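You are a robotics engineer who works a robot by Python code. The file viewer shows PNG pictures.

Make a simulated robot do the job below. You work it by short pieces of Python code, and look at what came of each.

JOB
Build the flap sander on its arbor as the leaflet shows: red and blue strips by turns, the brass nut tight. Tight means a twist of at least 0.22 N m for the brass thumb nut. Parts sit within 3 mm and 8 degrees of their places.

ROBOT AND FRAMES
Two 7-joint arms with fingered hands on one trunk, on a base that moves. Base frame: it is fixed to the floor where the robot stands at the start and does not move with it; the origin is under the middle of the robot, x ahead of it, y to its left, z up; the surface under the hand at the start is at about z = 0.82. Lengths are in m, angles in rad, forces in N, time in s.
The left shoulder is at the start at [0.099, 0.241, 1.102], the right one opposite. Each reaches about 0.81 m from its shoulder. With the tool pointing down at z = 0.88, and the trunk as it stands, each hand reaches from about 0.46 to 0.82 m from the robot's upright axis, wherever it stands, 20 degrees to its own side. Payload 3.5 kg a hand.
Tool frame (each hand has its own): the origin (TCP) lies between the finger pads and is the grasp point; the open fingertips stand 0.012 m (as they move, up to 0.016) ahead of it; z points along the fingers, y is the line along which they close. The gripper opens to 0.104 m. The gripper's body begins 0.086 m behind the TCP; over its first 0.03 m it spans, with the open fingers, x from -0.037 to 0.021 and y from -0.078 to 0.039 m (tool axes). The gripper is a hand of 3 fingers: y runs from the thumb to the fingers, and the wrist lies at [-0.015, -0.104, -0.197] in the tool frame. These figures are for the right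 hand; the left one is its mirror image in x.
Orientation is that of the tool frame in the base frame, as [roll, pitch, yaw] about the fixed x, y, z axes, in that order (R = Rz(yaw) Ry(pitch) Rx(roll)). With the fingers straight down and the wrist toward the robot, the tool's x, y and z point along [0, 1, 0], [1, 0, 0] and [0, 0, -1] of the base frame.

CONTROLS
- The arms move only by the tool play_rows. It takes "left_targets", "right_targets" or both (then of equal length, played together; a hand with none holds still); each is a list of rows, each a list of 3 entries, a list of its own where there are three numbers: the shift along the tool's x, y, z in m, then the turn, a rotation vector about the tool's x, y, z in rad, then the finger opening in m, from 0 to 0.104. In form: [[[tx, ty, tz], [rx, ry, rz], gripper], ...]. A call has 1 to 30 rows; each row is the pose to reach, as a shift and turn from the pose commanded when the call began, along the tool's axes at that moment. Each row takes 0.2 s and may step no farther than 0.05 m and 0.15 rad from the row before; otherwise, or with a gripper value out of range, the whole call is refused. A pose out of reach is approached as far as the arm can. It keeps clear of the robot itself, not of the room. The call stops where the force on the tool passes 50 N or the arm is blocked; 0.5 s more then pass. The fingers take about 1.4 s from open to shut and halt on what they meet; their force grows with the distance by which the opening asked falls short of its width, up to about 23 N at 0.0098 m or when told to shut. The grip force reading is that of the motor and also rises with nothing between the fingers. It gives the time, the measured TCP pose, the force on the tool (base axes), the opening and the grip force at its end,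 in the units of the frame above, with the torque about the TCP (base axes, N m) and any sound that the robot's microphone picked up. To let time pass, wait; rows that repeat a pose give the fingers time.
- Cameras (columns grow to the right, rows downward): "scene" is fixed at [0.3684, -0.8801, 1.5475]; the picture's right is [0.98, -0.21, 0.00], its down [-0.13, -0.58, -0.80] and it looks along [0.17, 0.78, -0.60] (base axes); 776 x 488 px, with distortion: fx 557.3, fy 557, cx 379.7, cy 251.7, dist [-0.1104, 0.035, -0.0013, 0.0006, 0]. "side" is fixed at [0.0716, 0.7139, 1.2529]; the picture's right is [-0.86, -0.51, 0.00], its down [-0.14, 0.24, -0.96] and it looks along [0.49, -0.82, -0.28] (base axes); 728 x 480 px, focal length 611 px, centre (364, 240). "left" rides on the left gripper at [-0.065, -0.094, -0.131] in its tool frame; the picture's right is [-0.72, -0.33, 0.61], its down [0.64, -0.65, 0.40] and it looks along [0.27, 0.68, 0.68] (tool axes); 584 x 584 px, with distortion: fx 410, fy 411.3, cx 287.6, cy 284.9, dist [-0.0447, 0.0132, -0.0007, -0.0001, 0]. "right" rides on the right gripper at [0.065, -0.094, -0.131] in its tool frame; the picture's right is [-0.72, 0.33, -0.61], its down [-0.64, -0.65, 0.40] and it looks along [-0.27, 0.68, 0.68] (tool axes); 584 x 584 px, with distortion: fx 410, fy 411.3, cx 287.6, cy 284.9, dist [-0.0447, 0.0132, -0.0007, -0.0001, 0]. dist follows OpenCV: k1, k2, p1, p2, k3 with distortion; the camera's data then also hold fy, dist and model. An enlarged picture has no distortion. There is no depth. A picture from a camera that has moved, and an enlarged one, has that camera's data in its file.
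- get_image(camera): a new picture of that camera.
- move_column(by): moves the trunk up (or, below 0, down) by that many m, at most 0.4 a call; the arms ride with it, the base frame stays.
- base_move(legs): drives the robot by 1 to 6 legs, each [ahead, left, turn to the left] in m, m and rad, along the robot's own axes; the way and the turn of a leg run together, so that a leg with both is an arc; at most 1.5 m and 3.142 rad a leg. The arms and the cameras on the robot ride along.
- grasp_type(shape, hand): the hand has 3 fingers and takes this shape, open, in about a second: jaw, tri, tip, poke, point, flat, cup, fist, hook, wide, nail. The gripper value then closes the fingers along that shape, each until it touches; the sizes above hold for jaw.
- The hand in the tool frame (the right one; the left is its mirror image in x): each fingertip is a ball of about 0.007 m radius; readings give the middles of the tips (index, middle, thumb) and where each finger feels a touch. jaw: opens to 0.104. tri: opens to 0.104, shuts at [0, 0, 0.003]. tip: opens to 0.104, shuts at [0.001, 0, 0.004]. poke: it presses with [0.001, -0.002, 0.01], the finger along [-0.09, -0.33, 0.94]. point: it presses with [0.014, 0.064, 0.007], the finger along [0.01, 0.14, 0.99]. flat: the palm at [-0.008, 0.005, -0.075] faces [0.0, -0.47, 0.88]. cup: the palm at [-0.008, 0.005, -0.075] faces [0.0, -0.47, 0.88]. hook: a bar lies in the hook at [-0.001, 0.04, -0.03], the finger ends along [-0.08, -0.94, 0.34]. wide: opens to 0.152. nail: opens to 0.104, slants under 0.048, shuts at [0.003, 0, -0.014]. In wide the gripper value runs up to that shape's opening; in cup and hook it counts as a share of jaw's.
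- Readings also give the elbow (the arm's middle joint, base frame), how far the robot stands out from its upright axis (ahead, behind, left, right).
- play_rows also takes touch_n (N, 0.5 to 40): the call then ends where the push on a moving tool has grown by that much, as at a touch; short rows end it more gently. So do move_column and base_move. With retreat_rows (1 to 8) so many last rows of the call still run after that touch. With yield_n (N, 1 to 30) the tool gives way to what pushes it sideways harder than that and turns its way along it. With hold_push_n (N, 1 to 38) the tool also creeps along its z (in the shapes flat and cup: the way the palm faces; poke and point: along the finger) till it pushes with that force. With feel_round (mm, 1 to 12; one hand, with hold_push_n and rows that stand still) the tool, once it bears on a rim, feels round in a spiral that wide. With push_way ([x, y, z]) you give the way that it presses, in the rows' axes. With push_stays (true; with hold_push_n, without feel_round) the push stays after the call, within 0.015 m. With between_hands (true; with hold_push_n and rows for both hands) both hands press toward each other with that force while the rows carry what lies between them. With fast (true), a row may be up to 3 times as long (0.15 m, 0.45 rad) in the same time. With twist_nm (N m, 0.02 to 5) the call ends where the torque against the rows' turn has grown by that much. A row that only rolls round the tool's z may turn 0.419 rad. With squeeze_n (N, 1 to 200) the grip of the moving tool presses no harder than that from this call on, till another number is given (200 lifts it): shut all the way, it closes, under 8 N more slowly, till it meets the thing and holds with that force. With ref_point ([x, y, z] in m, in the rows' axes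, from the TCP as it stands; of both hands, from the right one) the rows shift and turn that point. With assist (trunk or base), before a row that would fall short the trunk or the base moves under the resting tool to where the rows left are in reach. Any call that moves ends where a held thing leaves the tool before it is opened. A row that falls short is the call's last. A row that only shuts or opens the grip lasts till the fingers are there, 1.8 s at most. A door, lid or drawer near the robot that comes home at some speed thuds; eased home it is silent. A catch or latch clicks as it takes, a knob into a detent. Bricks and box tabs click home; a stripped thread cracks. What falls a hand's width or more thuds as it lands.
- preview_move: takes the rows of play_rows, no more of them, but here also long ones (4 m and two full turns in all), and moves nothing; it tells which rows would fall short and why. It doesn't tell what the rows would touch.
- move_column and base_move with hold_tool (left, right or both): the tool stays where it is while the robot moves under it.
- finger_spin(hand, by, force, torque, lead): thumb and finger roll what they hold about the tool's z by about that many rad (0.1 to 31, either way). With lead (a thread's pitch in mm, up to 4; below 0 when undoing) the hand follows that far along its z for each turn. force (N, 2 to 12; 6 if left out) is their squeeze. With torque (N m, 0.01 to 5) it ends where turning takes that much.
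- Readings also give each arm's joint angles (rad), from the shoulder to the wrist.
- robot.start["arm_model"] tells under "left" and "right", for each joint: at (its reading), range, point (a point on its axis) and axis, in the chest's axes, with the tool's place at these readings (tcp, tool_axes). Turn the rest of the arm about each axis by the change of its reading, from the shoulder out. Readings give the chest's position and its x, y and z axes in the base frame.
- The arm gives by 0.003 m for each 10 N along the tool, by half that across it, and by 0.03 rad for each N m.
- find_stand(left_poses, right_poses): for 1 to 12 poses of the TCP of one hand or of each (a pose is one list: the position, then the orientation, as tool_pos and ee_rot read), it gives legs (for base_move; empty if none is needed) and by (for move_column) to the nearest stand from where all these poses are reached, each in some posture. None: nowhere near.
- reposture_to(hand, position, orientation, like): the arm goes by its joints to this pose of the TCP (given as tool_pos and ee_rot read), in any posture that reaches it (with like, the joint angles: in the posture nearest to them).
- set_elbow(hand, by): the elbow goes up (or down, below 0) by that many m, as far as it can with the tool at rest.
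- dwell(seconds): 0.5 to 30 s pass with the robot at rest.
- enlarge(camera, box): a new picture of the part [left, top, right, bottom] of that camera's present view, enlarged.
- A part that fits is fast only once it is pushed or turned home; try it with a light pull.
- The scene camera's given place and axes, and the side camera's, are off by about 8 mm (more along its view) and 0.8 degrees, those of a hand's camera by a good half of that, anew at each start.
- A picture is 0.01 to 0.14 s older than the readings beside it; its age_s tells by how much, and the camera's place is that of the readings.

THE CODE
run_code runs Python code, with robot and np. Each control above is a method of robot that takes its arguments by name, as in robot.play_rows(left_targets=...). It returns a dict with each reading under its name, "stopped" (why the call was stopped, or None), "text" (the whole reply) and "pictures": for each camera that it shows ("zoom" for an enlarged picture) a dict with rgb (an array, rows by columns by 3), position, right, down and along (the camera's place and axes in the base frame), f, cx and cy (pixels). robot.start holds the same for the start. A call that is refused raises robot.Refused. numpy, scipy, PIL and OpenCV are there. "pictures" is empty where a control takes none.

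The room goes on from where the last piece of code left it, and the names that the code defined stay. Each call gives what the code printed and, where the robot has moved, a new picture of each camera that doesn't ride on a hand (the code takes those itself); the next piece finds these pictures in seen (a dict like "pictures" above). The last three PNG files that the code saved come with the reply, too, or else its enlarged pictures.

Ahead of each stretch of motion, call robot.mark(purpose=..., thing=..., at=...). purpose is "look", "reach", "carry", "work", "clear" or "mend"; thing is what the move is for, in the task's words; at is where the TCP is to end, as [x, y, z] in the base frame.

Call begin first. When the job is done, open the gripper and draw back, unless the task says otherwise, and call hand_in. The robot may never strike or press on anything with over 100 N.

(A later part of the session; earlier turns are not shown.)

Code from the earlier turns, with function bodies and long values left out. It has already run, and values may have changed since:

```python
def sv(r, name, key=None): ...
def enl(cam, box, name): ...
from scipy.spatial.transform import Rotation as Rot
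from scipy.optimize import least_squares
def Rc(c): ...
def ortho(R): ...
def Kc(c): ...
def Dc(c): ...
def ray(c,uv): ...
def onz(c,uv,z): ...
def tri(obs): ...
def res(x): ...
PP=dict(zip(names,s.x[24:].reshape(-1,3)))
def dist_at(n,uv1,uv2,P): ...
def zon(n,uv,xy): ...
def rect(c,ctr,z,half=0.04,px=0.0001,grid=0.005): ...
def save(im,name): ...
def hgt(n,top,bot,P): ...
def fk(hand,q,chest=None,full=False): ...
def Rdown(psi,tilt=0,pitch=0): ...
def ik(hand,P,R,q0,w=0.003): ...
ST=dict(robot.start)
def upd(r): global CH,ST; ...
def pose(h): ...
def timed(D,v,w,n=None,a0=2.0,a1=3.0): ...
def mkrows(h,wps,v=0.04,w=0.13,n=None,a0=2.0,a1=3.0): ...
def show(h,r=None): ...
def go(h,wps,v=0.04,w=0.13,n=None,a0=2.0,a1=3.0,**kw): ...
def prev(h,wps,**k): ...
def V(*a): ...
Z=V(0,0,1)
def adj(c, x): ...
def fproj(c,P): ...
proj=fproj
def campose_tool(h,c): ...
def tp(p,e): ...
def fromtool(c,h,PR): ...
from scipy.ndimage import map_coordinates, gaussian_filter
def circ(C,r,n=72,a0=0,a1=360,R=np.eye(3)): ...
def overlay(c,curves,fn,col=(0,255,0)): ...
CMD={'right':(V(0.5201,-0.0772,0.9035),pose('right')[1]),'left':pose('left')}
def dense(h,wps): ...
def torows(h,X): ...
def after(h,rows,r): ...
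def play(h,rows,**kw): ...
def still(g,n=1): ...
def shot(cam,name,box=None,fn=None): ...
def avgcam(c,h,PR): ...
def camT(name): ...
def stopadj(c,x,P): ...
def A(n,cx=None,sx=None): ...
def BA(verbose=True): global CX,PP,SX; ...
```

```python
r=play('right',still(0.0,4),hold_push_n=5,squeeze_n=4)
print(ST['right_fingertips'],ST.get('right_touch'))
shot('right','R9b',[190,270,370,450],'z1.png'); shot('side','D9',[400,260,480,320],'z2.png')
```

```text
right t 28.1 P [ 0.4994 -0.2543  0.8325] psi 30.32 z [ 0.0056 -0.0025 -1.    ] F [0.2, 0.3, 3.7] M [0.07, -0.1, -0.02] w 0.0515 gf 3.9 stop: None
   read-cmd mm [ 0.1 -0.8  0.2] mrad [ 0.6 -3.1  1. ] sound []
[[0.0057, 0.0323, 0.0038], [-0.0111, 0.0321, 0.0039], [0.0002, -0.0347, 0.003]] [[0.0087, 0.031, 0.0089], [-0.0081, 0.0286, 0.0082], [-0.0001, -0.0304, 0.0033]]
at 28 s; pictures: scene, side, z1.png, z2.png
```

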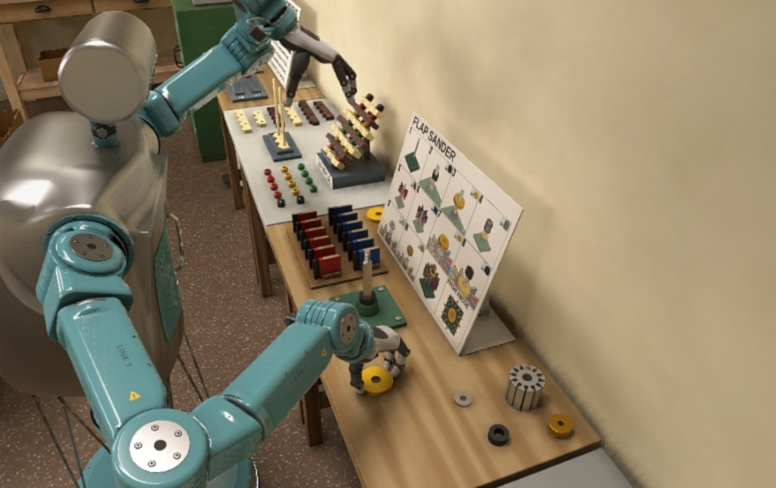

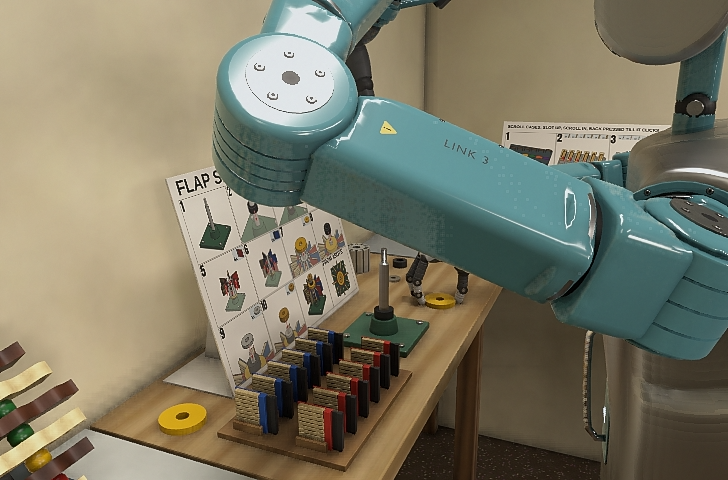

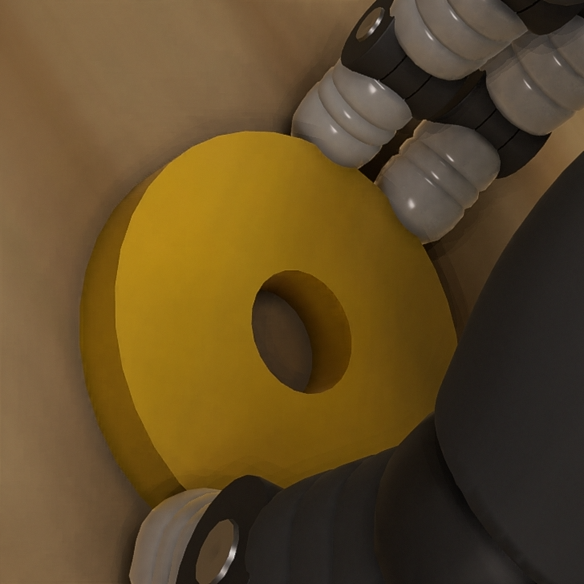

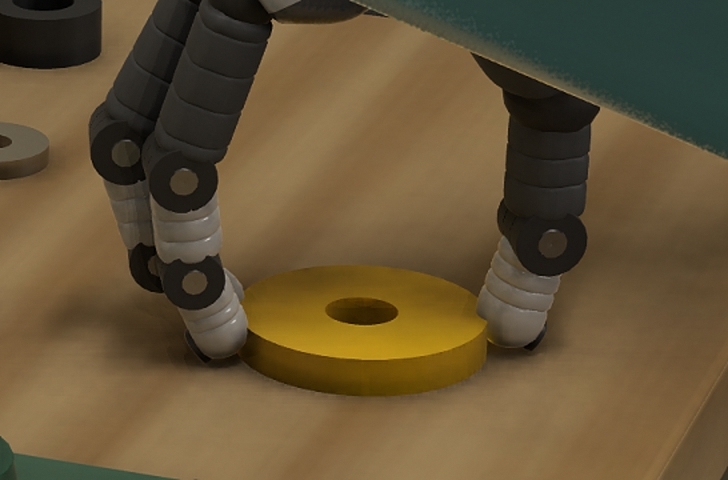

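```python
robot.mark(purpose='carry',thing='lower yellow flange',at=[0.52,-0.079,0.905])
r=play('right',[[[0,0,-z],[0,0,0],0.0] for z in (0.002,0.005,0.010,0.016,0.02)])
print(ST['right_fingertips'],ST.get('right_touch'))
shot('right','R10b',[190,270,370,450],'z1.png'); shot('side','D10',[400,260,480,320],'z2.png')
```

```text
right t 29.4 P [ 0.4979 -0.2546  0.8495] psi 30.32 z [-0.0024 -0.0049 -1.    ] F [0.3, 0.3, -0.4] M [0.02, -0.03, 0.0] w 0.0513 gf 3.6 stop: None
   read-cmd mm [-1.3 -1.2 -2.8] mrad [-1.8  5.   1. ] sound []
[[0.0057, 0.0323, 0.0038], [-0.0111, 0.0321, 0.0039], [0.0002, -0.0347, 0.003]] [[0.0056, 0.0256, 0.0034], [-0.0079, 0.0254, 0.0038], [-0.0003, -0.0293, 0.0037]]
at 29 s; pictures: scene, side, z1.png, z2.png
```

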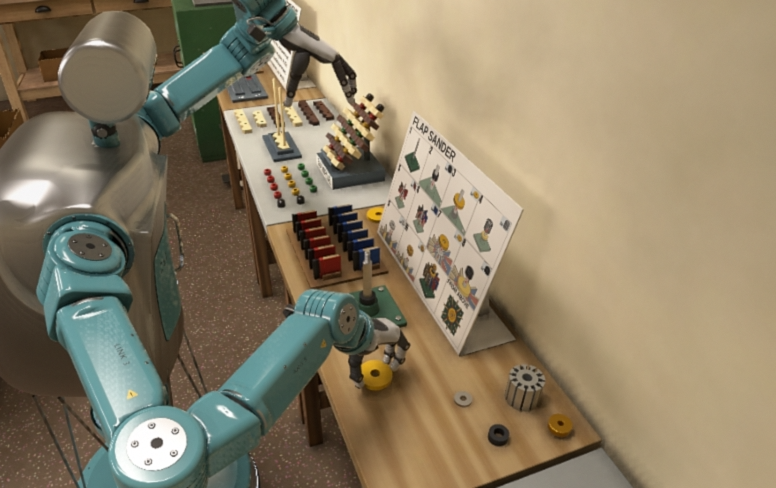

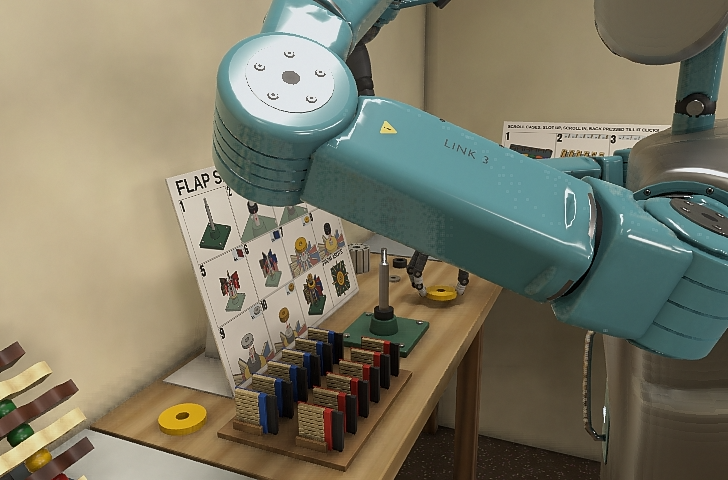

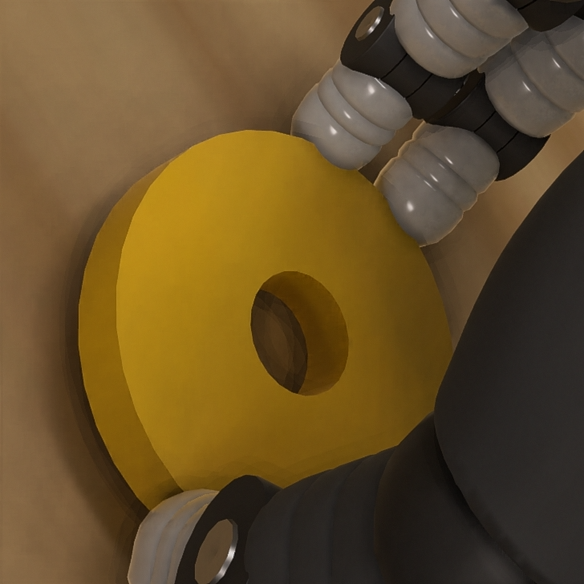

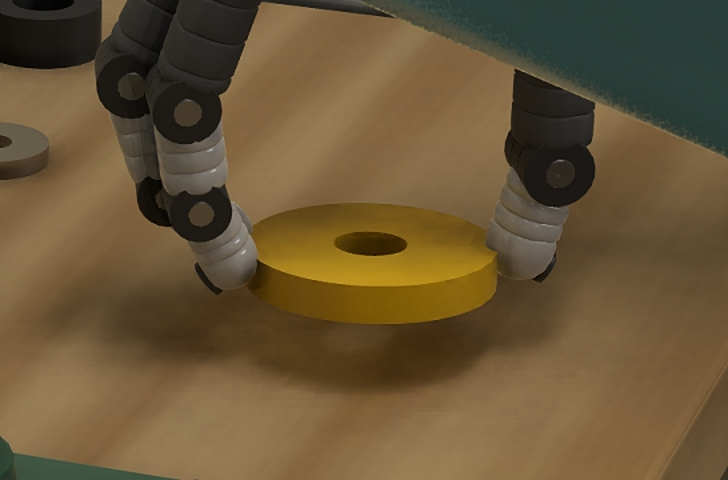

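```python
CMD['right']=(CMD['right'][0]+V(-0.0005,-0.0008,-0.002),CMD['right'][1])
ARB=V(0.5200,-0.0810,0.9715)
R=Rdown(30); off=V(-0.0035,-0.001,0)
T=V(ARB[0],ARB[1],0.991)-R@off
P=CMD['right'][0]
go('right',[(V(0.502,-0.235,0.96),R),(V(0.515,-0.14,1.012),R),(T+0.012*Z,R),(T,R)],v=0.03,a1=5)
print(ST['right_fingertips'],ST.get('right_touch'))
shot('side','D11',[345,215,425,295],'z1.png'); shot('right','R11b',[170,280,370,480],'z2.png'); shot('scene','S11',[325,205,415,295],'z3.png')
```

```text
right t 32.4 P [ 0.52   -0.0768  0.9898] psi 29.69 z [-0.002   0.0046 -1.    ] F [0.5, 0.4, -0.4] M [-0.04, 0.02, 0.0] w 0.0512 gf 3.5 stop: None
   read-cmd mm [ 0.9  0.7 -1.2] mrad [ 4.6  2.  -5.4] sound []
[[0.0057, 0.0323, 0.0038], [-0.0116, 0.0307, 0.0039], [0.0002, -0.0347, 0.003]] [[0.0053, 0.0257, 0.0042], [-0.0082, 0.0267, 0.0039], [0.0001, -0.03, 0.003]]
at 32 s; pictures: scene, side, z1.png, z2.png, z3.png
```

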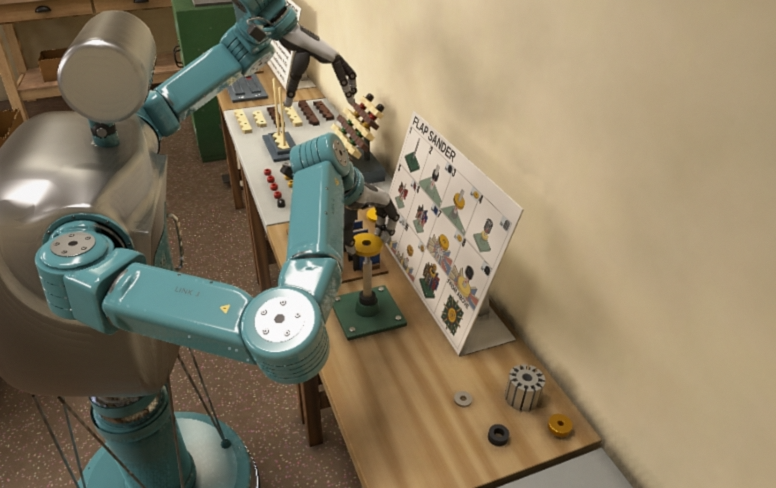

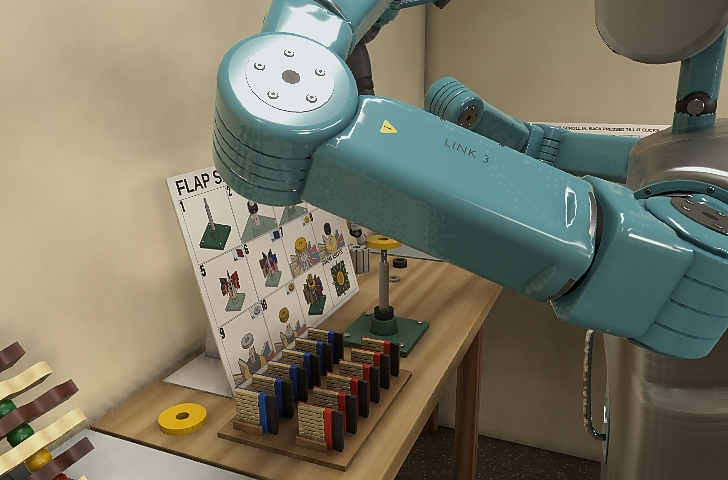

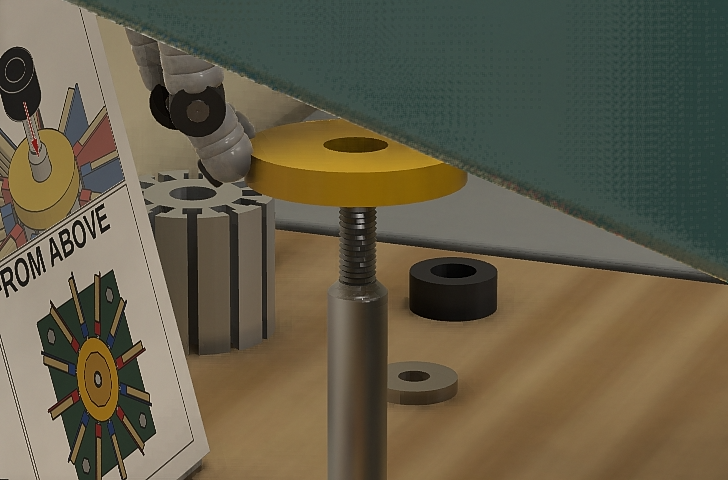

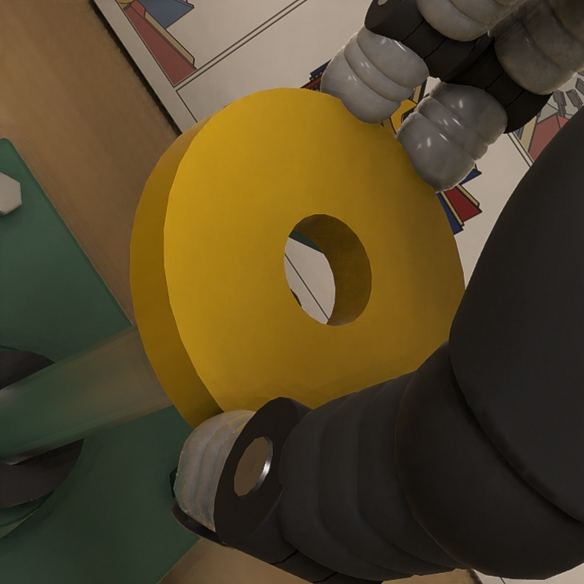

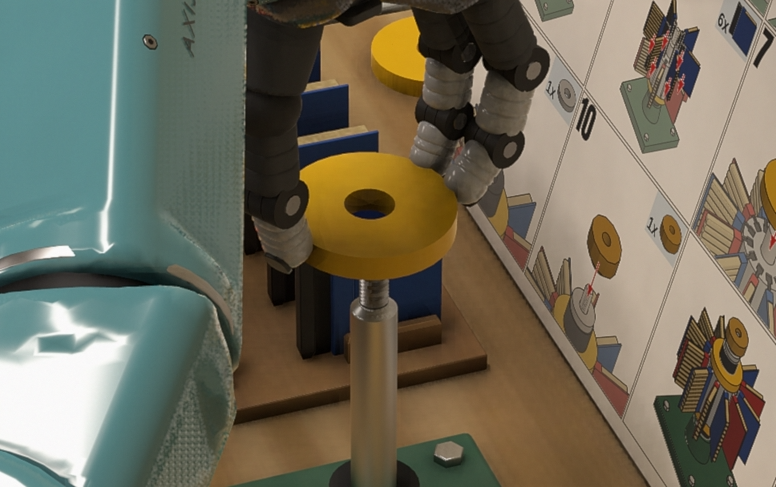

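```python
def prep(c,s=1.0):
    if '_g' not in c:
        im=np.sqrt(c['rgb'].astype(np.float32)/255); c['_g']=[gaussian_filter(im[...,i],s) for i in range(3)]
    return c['_g']
def findedges(c,P,Tn,k):
    G=prep(c); uv=proj(c,P); t=proj(c,P+1e-4*Tn)-uv; t/=np.linalg.norm(t,axis=1,keepdims=True)+1e-12; n=np.c_[-t[:,1],t[:,0]]
    s=np.arange(-k-1,k+1.01,0.5); prof=0
    for dt in(-1.5,0,1.5):
        X=uv[:,None,:]+s[None,:,None]*n[:,None,:]+dt*t[:,None,:]
        prof=prof+np.stack([map_coordinates(g,[X[...,1],X[...,0]],order=1,mode='nearest') for g in G],-1)/3
    g=np.linalg.norm(prof[:,2:]-prof[:,:-2],axis=-1); ss=s[1:-1]
    gw=g*np.exp(-0.5*(ss/(k*0.9))**2)
    j=np.clip(gw.argmax(1),1,len(ss)-2); i=np.arange(len(j)); a,b,d=g[i,j-1],g[i,j],g[i,j+1]
    sub=np.clip(0.5*(a-d)/np.minimum(a-2*b+d,-1e-9),-1,1); off=ss[j]+0.5*sub
    H,W=G[0].shape; ok=(uv[:,0]>3)&(uv[:,0]<W-4)&(uv[:,1]>3)&(uv[:,1]<H-4)&(b>=a)&(b>=d)&(b>0.008)
    return uv+off[:,None]*n,n,ok*np.minimum(1,b/0.03)
def edgefit(model,x0,views,ks=(10,6,3,2),prior=None,scale=None,verbose=True):
    # model(x,cam)->(P,T)
    x=np.array(x0,float)
    for k in ks:
        E=[findedges(c,*model(x,c),k) for c in views]
        def res(y):
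            o=[w*((proj(c,model(y,c)[0])-e)*n).sum(1) for c,(e,n,w) in zip(views,E)]
            return np.concatenate(o)
        def full(y):
            r=res(y); f=max(0.5,k/4); r=np.sign(r)*f*np.sqrt(np.log1p((r/f)**2))
            return np.r_[r,prior(y)] if prior else r
        s=least_squares(full,x,x_scale=scale if scale is not None else 0.001,max_nfev=25); x=s.x
    r=res(x); w=np.concatenate([e[2] for e in E]); m=w>0.3
    if verbose: print('   fit: n',m.sum(),'of',len(m),'inl',np.mean(np.abs(r[m])<1).round(2),'med',np.median(np.abs(r[m])).round(2))
    return x
def circT(C,r,n=90,R=np.eye(3)):
    a=np.linspace(0,2*np.pi,n,endpoint=False); return np.array(C)+np.c_[r*np.cos(a),r*np.sin(a),0*a]@R.T, np.c_[-np.sin(a),np.cos(a),0*a]@R.T
def cat(L): return np.vstack([l[0] for l in L]),np.vstack([l[1] for l in L])
def ringmodel(ro,ri):
    def m(x,c):
        R=Rot.from_rotvec([x[3],x[4],0]).as_matrix(); return cat([circT(x[:3],ro,90,R),circT(x[:3],ri,45,R)])
    return m
p,e=tri([(A('D11'),V(356,145)),(A('S11'),V(370,204))]); print(p,e)
vs=[A('D11'),A('S11')]; m=ringmodel(0.029,0.0084)
x=edgefit(m,np.r_[p,0,0],vs); print('fixed cams',x)
v=A('R11b'); x2=edgefit(m,np.r_[onz(v,(328,269),x[2]),x[3:5]],[v]); print('hand cam',x2)
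overlay(vs[0],[m(x,0)[0]],'z1.png');overlay(vs[1],[m(x,0)[0]],'z2.png');overlay(v,[m(x2,0)[0]],'z3.png')
print(tri([(A('D11'),V(357.7,291)),(A('S11'),V(373.6,313))]))
```

```text
[ 0.5196 -0.0789  0.9876] [array([-0.4, -0.3]), array([-0.2,  0.2])]
   fit: n 172 of 270 inl 1.0 med 0.12
fixed cams [ 0.5194 -0.0786  0.9878  0.0417  0.026 ]
   fit: n 71 of 135 inl 1.0 med 0.22
hand cam [ 0.5194 -0.0784  0.9878  0.0427  0.0225]
(array([ 0.5204, -0.0827,  0.9461]), [array([1.7, 1.2]), array([ 1.2, -1.1])])
at 32 s; pictures: z1.png, z2.png, z3.png
```

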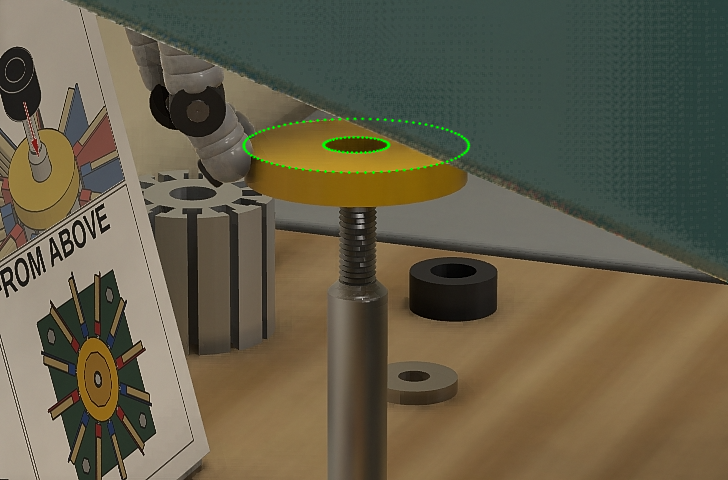

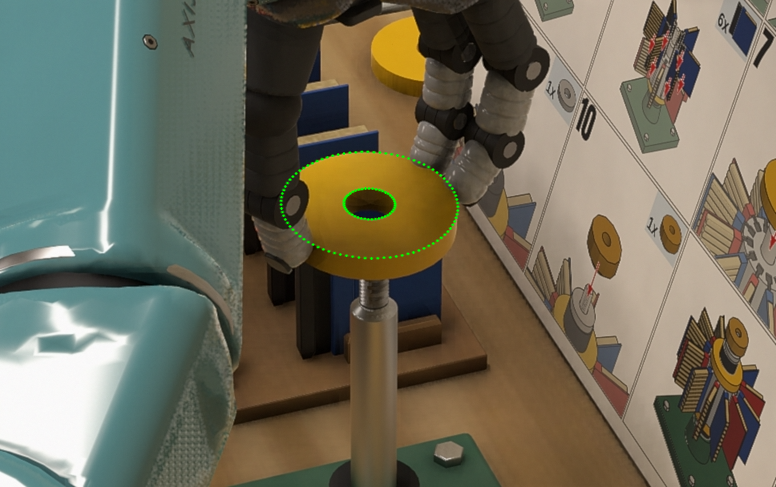

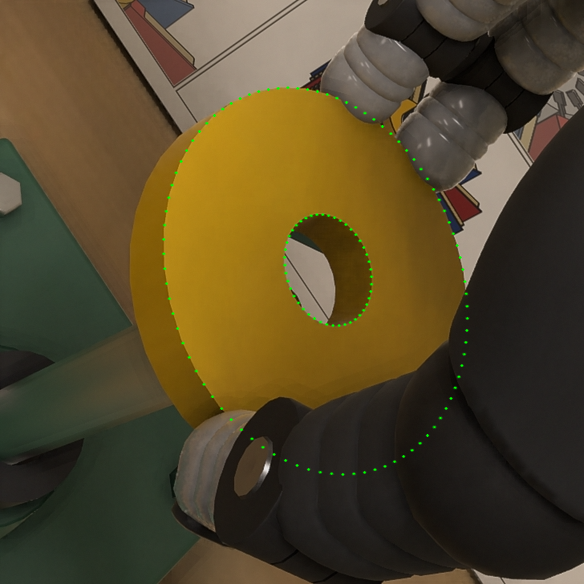

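```python
ARB=V(0.5202,-0.0812,0.9715)
Pc,Rcm=CMD['right']; P,R=pose('right')
dR=Rot.from_rotvec([-0.042+0.002,-0.024+0.001,0]).as_matrix()
Pa=(P+Pc)/2
C=V(0.5193,-0.0783,0.9835)
Q=V(ARB[0],ARB[1],C[2])+dR@(Pa-C); Rn=dR@Rcm; print(Q,Pc)
go('right',[(Q-0.003*Z,Rn),(Q-0.015*Z,Rn),(V(Q[0],Q[1],0.903),Rn)],v=0.012,a0=1,a1=1,touch_n=3)
print(ST['right_fingertips'],ST.get('right_touch'))
shot('scene','S12',[325,215,415,315],'z3.png');shot('side','D12',[335,235,435,335],'z1.png')
```

```text
[ 0.5203 -0.0798  0.9904] [ 0.5191 -0.0775  0.991 ]
right t 36.3 P [ 0.5202 -0.0799  0.9018] psi 29.80 z [ 0.0204 -0.0367 -0.9991] F [0.0, 0.7, -0.4] M [0.02, -0.02, -0.02] w 0.0504 gf 4.2 stop: None
   read-cmd mm [-0.1 -0.1 -1.2] mrad [ 3.3  2.5 -3.4] sound []
[[0.0057, 0.0323, 0.0038], [-0.0116, 0.0307, 0.0039], [-0.0012, -0.0353, 0.0029]] [[0.0063, 0.0273, 0.0042], [-0.0084, 0.0274, 0.0041], [-0.0004, -0.0282, 0.003]]
at 36 s; pictures: scene, side, z3.png, z1.png
```

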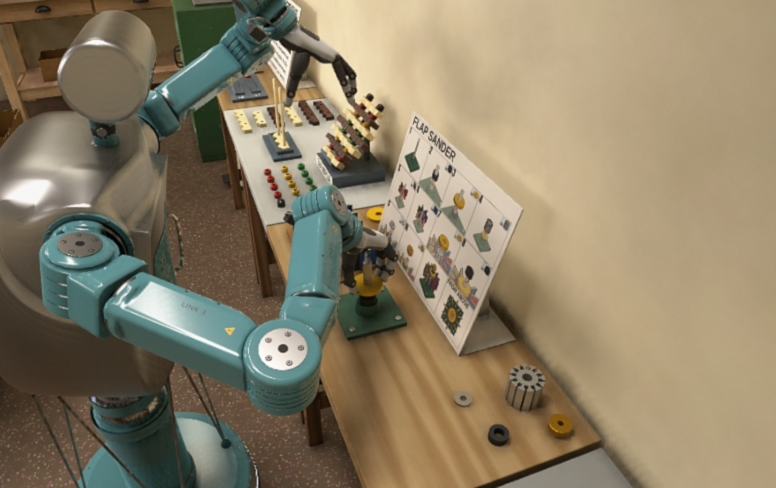

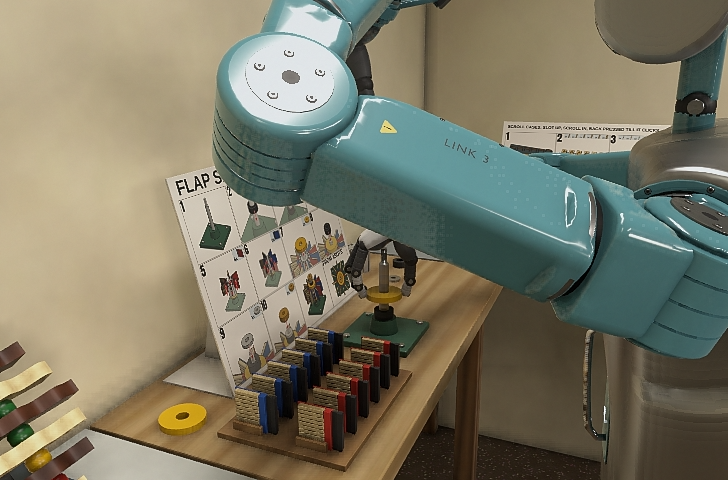

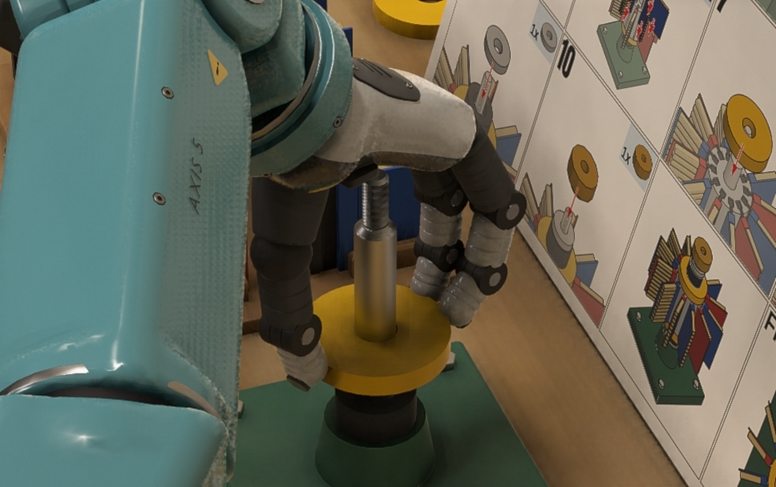

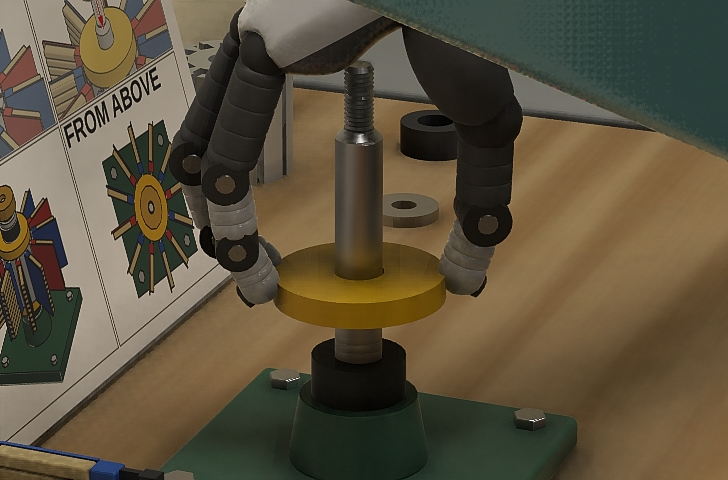

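```python
robot.mark(purpose='clear',thing='lower yellow flange',at=[0.55,-0.13,0.93])
play('right',still(0.068))
hub=PP['hub']; R=Rdown(61.5); T=V(hub[0],hub[1],0.858)+0.0025*R[:,0]
robot.mark(purpose='reach',thing='slotted hub',at=T.tolist())
P,Rn=CMD['right']
wps=[(P+0.018*Z-0.004*Rn[:,0],Rn,0.078),(P+0.03*Z-0.06*Rn[:,0],Rdown(32),0.082),(V(0.60,-0.32,0.95),Rdown(52)),(T+0.085*Z,R),(T+0.03*Z,R),(T,R)]
prev('right',wps)
go('right',wps,v=0.036,a1=5)
shot('right','R13',fn='z1.png'); shot('side','D13',[335,235,435,335],'z3.png'); shot('right','R13b',[170,260,370,460],'z2.png')
```

```text
right t 37.6 P [ 0.5204 -0.0804  0.902 ] psi 29.80 z [ 0.0195 -0.0372 -0.9991] F [0.1, -0.5, -0.7] M [0.01, -0.04, -0.04] w 0.0669 gf 0.0 stop: None
   read-cmd mm [ 0.1 -0.6 -1. ] mrad [ 2.8  3.4 -3.5] sound []
14 rows
right hand would fall short: row 10, 11, 12, 13, 14 (row 10: the arm is stretched; short by 0.012 m and 0.017 rad; the last pose is in reach with the trunk moved by -0.15 m; with assist the robot looks for a place from which the rows are in reach)
right fingertips at the last pose, as now bent (base frame): [[0.743, -0.299, 0.852], [0.758, -0.307, 0.852], [0.709, -0.375, 0.854]]
right t 40.7 P [ 0.6897 -0.3326  0.9418] psi 58.28 z [ 0.     -0.0019 -1.    ] F [0.3, 0.4, 1.0] M [0.02, 0.02, -0.03] w 0.0809 gf 0.0 stop: None
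   read-cmd mm [-39.8   4.6  83.8] mrad [ -1.9  -0.1 -56.2] sound []
at 41 s; pictures: scene, side, z1.png, z3.png, z2.png
```

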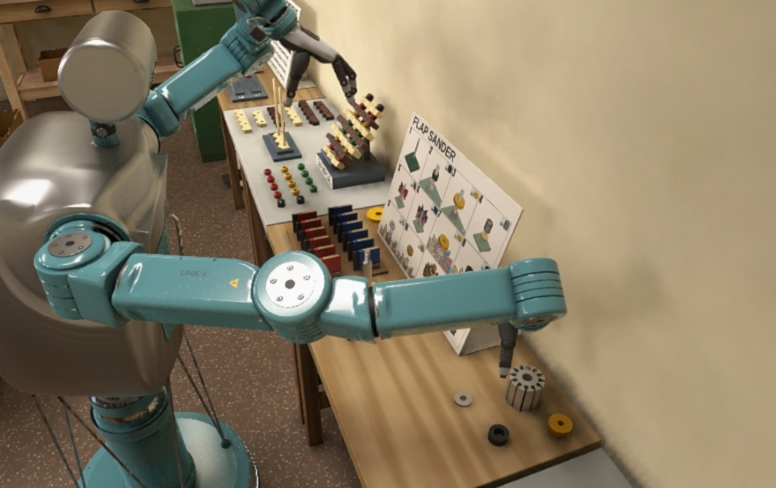

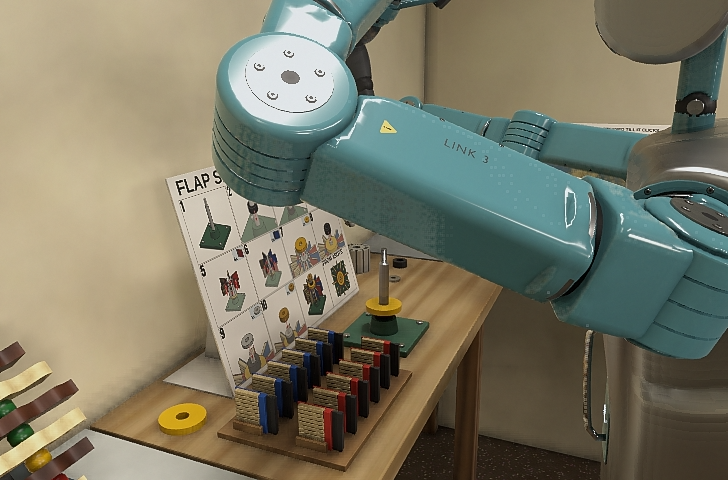

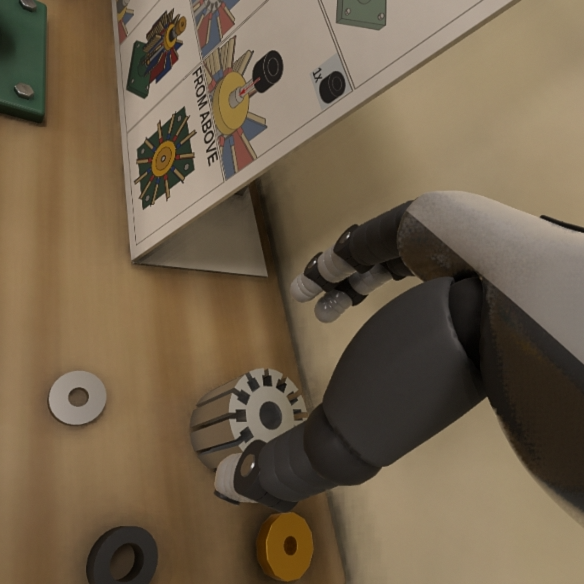

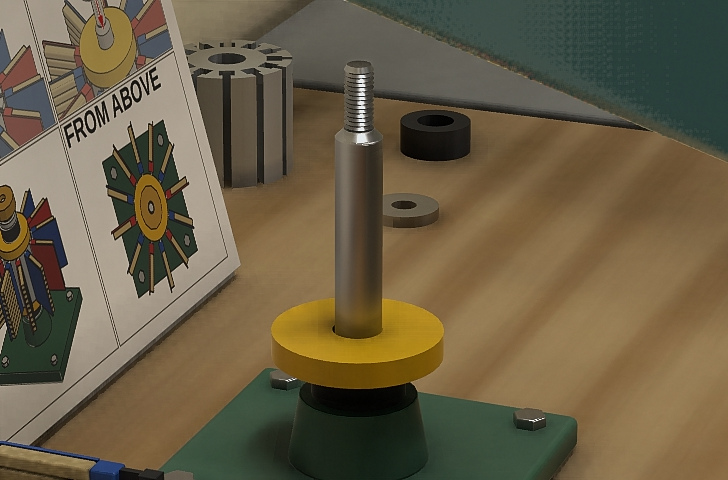

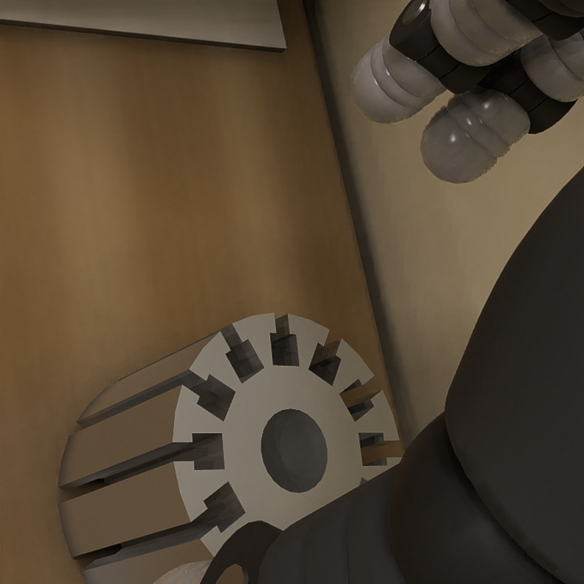

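```python
print(ST['text'][:400])
CMD['right']=pose('right')
print('wall',onz(A('R13'),[(283,330),(268,240),(345,575)],0.8213))
shot('right','R13c',[235,495,325,584],'z1.png'); shot('right','R13d',[35,355,125,445],'z2.png'); shot('right','R13e',[75,494,165,584],'z3.png')
print(onz(A('R13b'),(294,450),0.871))
for psi in (1.5,15,25,31.5):
    R=Rdown(psi); T=V(hub[0],hub[1],0.858)+0.0025*R[:,0]
    prev('right',[(V(0.70,-0.335,0.93),Rdown(psi+10)),(T+0.05*Z,R),(T+0.03*Z,R),(T,R)])
```

```text
time_s: 40.7
left_tool_pos: [0.471, 0.1306, 1.1769]
left_ee_rot: [3.141, -0.001, 1.57]
left_wrist_force: [0.7, 0.3, -1.0]
left_moment: [-0.01, 0.01, -0.02]
left_width: 0.1036
left_gripper_force: 0.1
left_shape: jaw
left_fingertips: [[-0.0056, 0.0581, 0.0027], [0.0115, 0.0592, 0.0035], [-0.0003, -0.0591, 0.002]]
left_joint angles: [2.162, 0.545, -1.033, 1.866, 1.445, -2.007, 1.229]
left_elbow: [0.3
wall [[ 0.7884 -0.2568  0.8213]
 [ 0.7818 -0.1677  0.8213]
 [ 0.8213 -0.4396  0.8213]]
[ 0.7315 -0.3378  0.871 ]
12 rows
every row is in reach
right fingertips at the last pose, as now bent (base frame): [[0.778, -0.329, 0.853], [0.779, -0.346, 0.853], [0.682, -0.337, 0.854]]
10 rows
every row is in reach
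right fingertips at the last pose, as now bent (base frame): [[0.774, -0.318, 0.853], [0.78, -0.334, 0.853], [0.683, -0.349, 0.854]]
9 rows
every row is in reach
right fingertips at the last pose, as now bent (base frame): [[0.77, -0.311, 0.853], [0.778, -0.326, 0.853], [0.686, -0.357, 0.854]]
8 rows
every row is in reach
right fingertips at the last pose, as now bent (base frame): [[0.767, -0.307, 0.853], [0.776, -0.321, 0.853], [0.688, -0.362, 0.854]]
at 41 s; pictures: scene, side, z1.png, z2.png, z3.png
```

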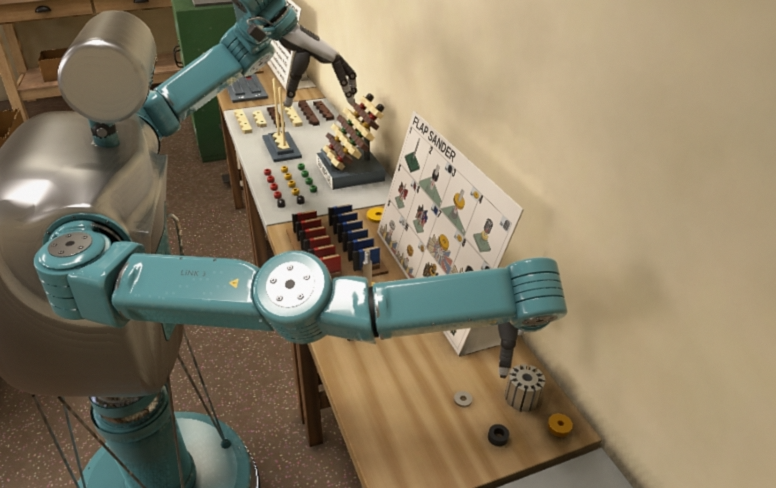

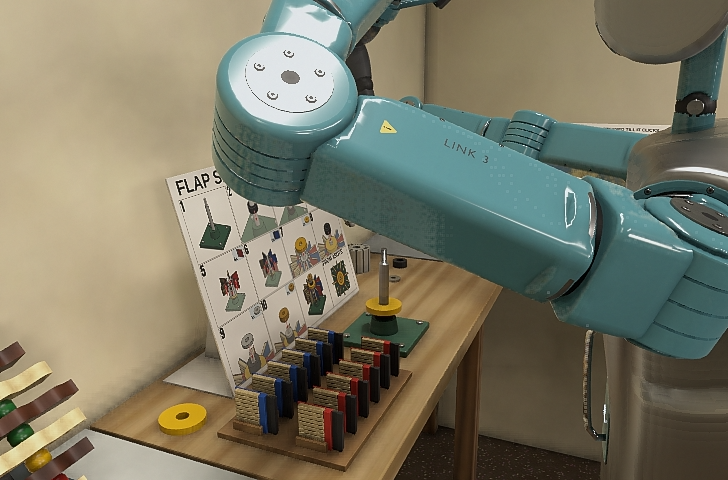

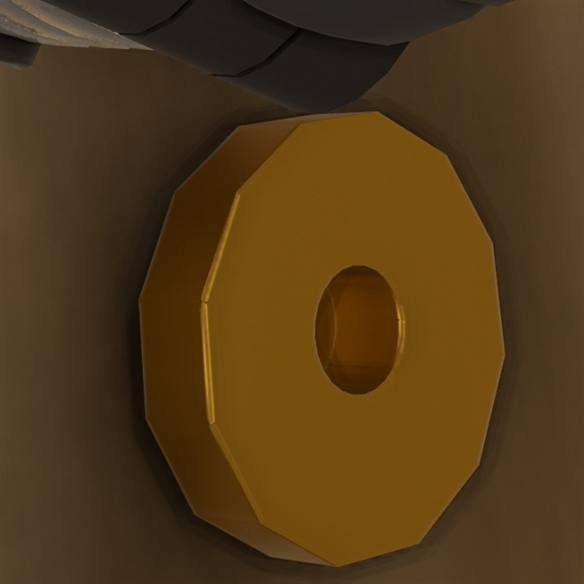

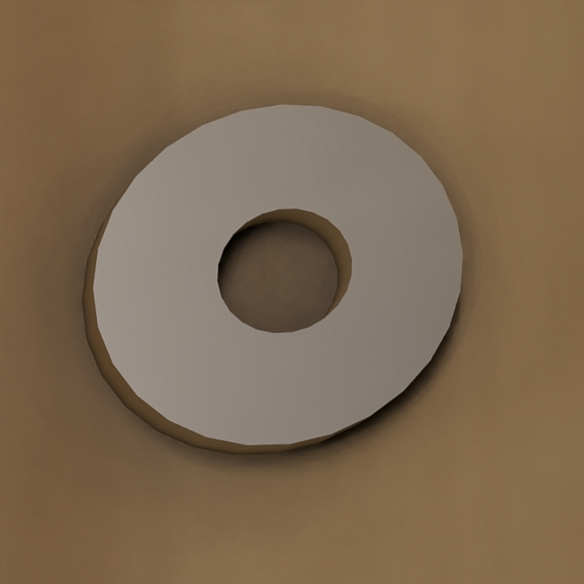

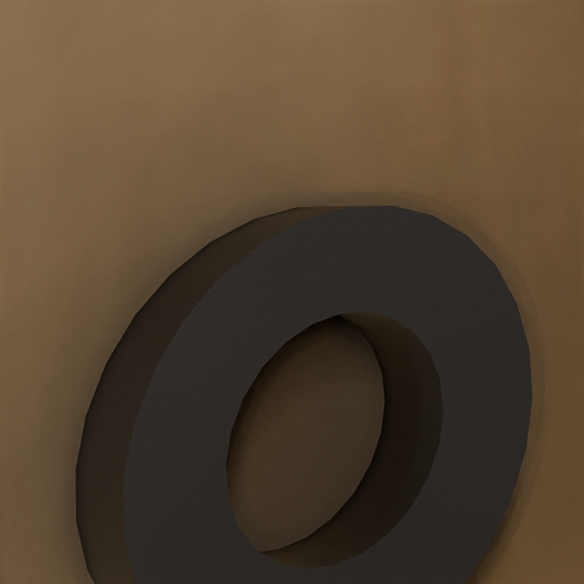

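```python
def go(h,wps,v=0.04,w=0.13,n=None,a0=2.0,a1=3.0,check=True,pre=[],post=[],**kw):
    rows=pre+mkrows(h,wps,v,w,n,a0,a1)
    rows=rows+[[rows[-1][0],rows[-1][1],g] for g in post]
    if check:
        t=robot.preview_move(**{h+'_targets':rows})['text']
        if 'every row is in reach' not in t: raise RuntimeError(t)
    return play(h,rows,**kw)
R=Rdown(31.5); T=V(0.7316,-0.338,0.858)+0.0025*R[:,0]
go('right',[(V(0.712,-0.336,0.925),Rdown(36),0.076),(T+0.05*Z,R,0.074),(T+0.03*Z,R),(T,R)],v=0.025,a1=4)
shot('right','R14',fn='z1.png'); shot('right','R14b',[170,260,370,460],'z2.png')
```

```text
right t 42.9 P [ 0.7296 -0.3354  0.8573] psi 31.70 z [-0.0002  0.0034 -1.    ] F [0.3, -0.7, -0.1] M [-0.03, -0.03, -0.03] w 0.0752 gf 0.2 stop: None
   read-cmd mm [-0.7  0.5 -0.7] mrad [3.4 0.2 3.4] sound []
at 43 s; pictures: scene, side, z1.png, z2.png
```

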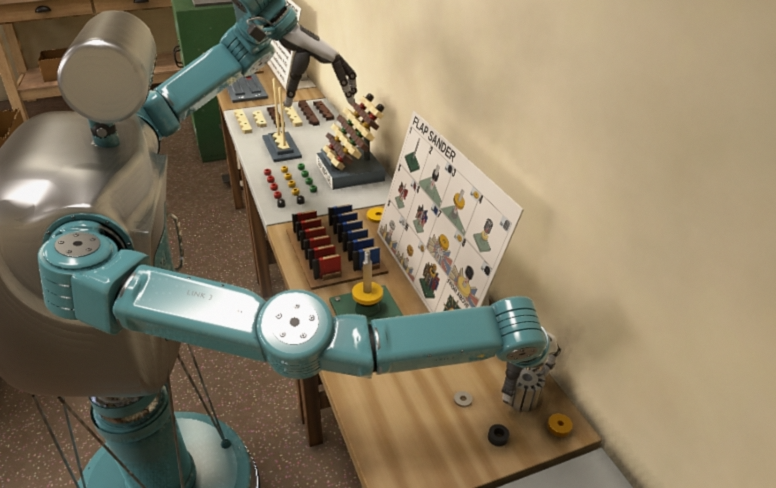

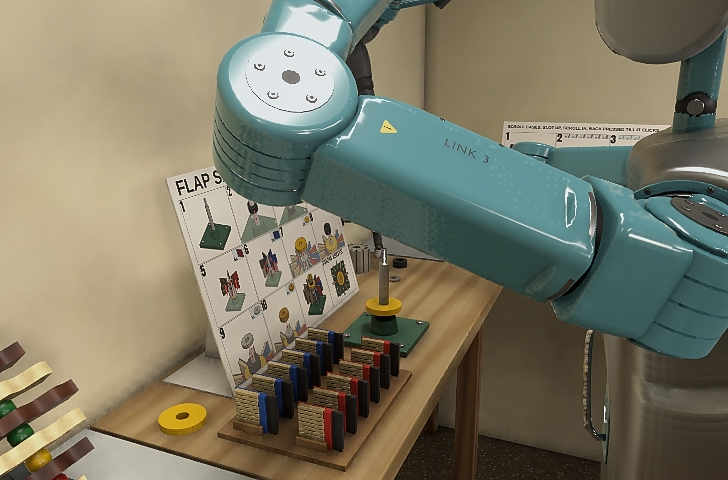

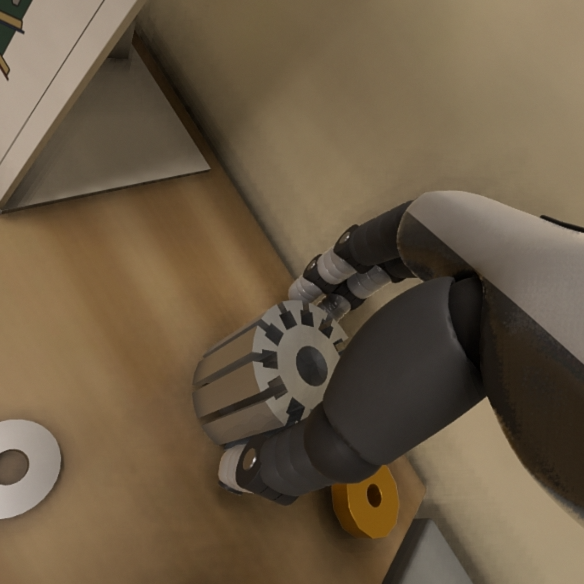

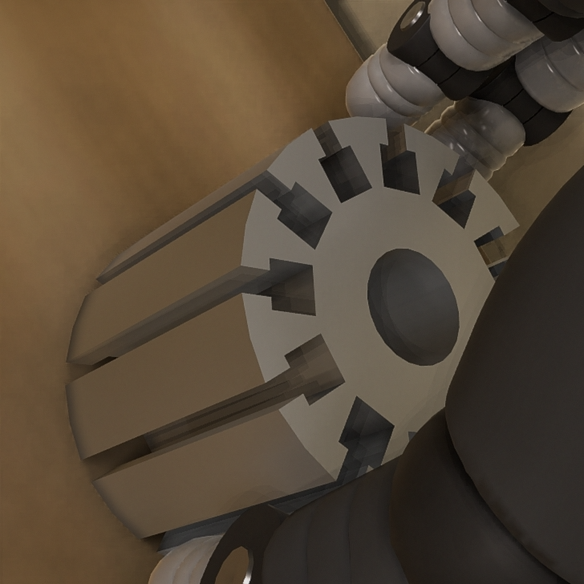

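```python
def seg(a,b,n=4,m=0.15):
    a=np.array(a,float);b=np.array(b,float); t=np.linspace(m,1-m,n)[:,None]; d=(b-a)/np.linalg.norm(b-a); return a+t*(b-a),np.tile(d,(n,1))
HD=dict(ro=0.029,rb=0.0084,r1=0.0176,r2=0.0244,w=0.0034,wn=0.0018)
def hublocal(d,slots=range(12),bore=True,arcs=None):
    L=[]
    if bore: L.append(circT([0,0,0],d['rb'],36))
    r1,r2,w,wn,ro=d['r1'],d['r2'],d['w'],d['wn'],d['ro']
    S=[seg([r1,-w,0],[r1,w,0],5)]
    for s in(-1,1): S+=[seg([r1,s*w,0],[r2,s*w,0],5),seg([r2,s*w,0],[r2,s*wn,0],1,0.5),seg([r2,s*wn,0],[ro,s*wn,0],3,0.2)]
    S=cat(S); a=np.radians(np.linspace(6,24,6)); Aa=(np.c_[ro*np.cos(a),ro*np.sin(a),0*a],np.c_[-np.sin(a),np.cos(a),0*a])
    for k in range(12):
        R=Rot.from_rotvec([0,0,np.radians(30*k)]).as_matrix()
        if k in slots: L.append((S[0]@R.T,S[1]@R.T))
        if arcs is None or k in arcs: L.append((Aa[0]@R.T,Aa[1]@R.T))
    return cat(L)
def xf(PT,x):
    R=Rot.from_rotvec([x[3],x[4],0]).as_matrix()@Rot.from_rotvec([0,0,x[5]]).as_matrix(); return PT[0]@R.T+x[:3],PT[1]@R.T
HL=hublocal(HD)
v=A('R14b'); p=onz(v,(414,307),0.871)
x=edgefit(lambda x,c:xf(HL,x),np.r_[p,0,0,np.radians(1.5)],[v]); print(x,np.degrees(x[5]))
def md(x,c): return xf(hublocal(dict(ro=0.029,rb=x[6],r1=x[7],r2=x[8],w=x[9],wn=x[10])),x)
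y=edgefit(md,np.r_[x,0.0084,0.0176,0.0244,0.0034,0.0018],[v],ks=(3,2)); print(y[:6],y[6:]*1000)
overlay(v,[md(y,0)[0]],'z1.png')
def totool(name,P):
    c=A(name); ct=camT(name); return ct['position']+Rc(ct).T@(Rc(c)@(np.array(P)-c['position']))
print(totool('R14b',y[:3]))
```

```text
fit: n 203 of 384 inl 1.0 med 0.23
[ 0.7306 -0.3391  0.8719  0.0024  0.0001  0.0237] 1.3590003899941892
   fit: n 244 of 384 inl 1.0 med 0.05
[ 0.7307 -0.3392  0.8718  0.0021 -0.0003  0.0236] [ 8.4386 17.5638 24.5178  3.4809  1.7784]
[-0.0037 -0.001  -0.0139]
at 43 s; pictures: z1.png
```

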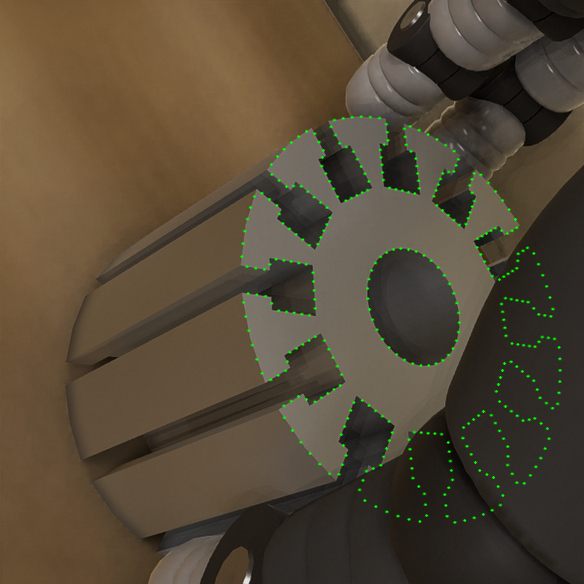

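```python
HD=dict(ro=0.029,rb=0.00844,r1=0.01756,r2=0.02452,w=0.00348,wn=0.00178); HL=hublocal(HD)
play('right',[[[-0.0007,-0.0005,0],[0,0,0],0.064]]+[[[-0.0007,-0.0005,0],[0,0,0],0.0]]*3,squeeze_n=15)
print(ST['right_fingertips'],ST.get('right_touch'))
assert ST['right_gripper_force']>6
R=Rdown(8.4); off=V(-0.003,-0.0005,0); T=V(ARB[0],ARB[1],1.017)-R@off
robot.mark(purpose='carry',thing='slotted hub',at=[T[0],T[1],0.915])
P,Rp=CMD['right']
go('right',[(P+0.04*Z,Rp),(V(0.63,-0.33,0.96),Rdown(25)),(V(0.535,-0.22,1.03),Rdown(14)),(V(0.522,-0.11,1.04),R),(T+0.008*Z,R),(T,R)],v=0.034,a1=5,a0=3)
print(ST['right_fingertips'],ST.get('right_touch'))
shot('side','D15',[345,205,425,295],'z1.png'); shot('right','R15b',[170,260,370,460],'z2.png'); shot('scene','S15',[325,195,415,295],'z3.png')
```

```text
right t 45.1 P [ 0.7292 -0.3358  0.8571] psi 31.70 z [-0.0007  0.0042 -1.    ] F [-0.3, 1.0, 0.4] M [0.05, 0.0, 0.02] w 0.0493 gf 15.2 stop: None
   read-cmd mm [-1.   0.9 -0.9] mrad [4.2 0.7 3.4] sound []
[[0.0071, 0.0311, 0.0038], [-0.0119, 0.0306, 0.0043], [0.0004, -0.0352, 0.0033]] [[0.0052, 0.0249, 0.0036], [-0.0098, 0.0259, 0.0043], [-0.0004, -0.0299, 0.0029]]
right t 48.0 P [ 0.5449 -0.2208  1.0244] psi 14.39 z [ 0.004   0.0031 -1.    ] F [-0.4, 0.3, -0.9] M [-0.01, 0.0, 0.01] w 0.0176 gf 0.1 stop: stopped in row 13 (right hand): the held thing left the tool; the commanded pose is now the measured one
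   read-cmd mm [0. 0. 0.] mrad [0. 0. 0.] sound ['heard: thud']
[[0.0061, 0.0154, 0.0039], [-0.0114, 0.0155, 0.0041], [-0.0001, -0.0188, 0.003]] None
at 48 s; pictures: scene, side, z1.png, z2.png, z3.png
```

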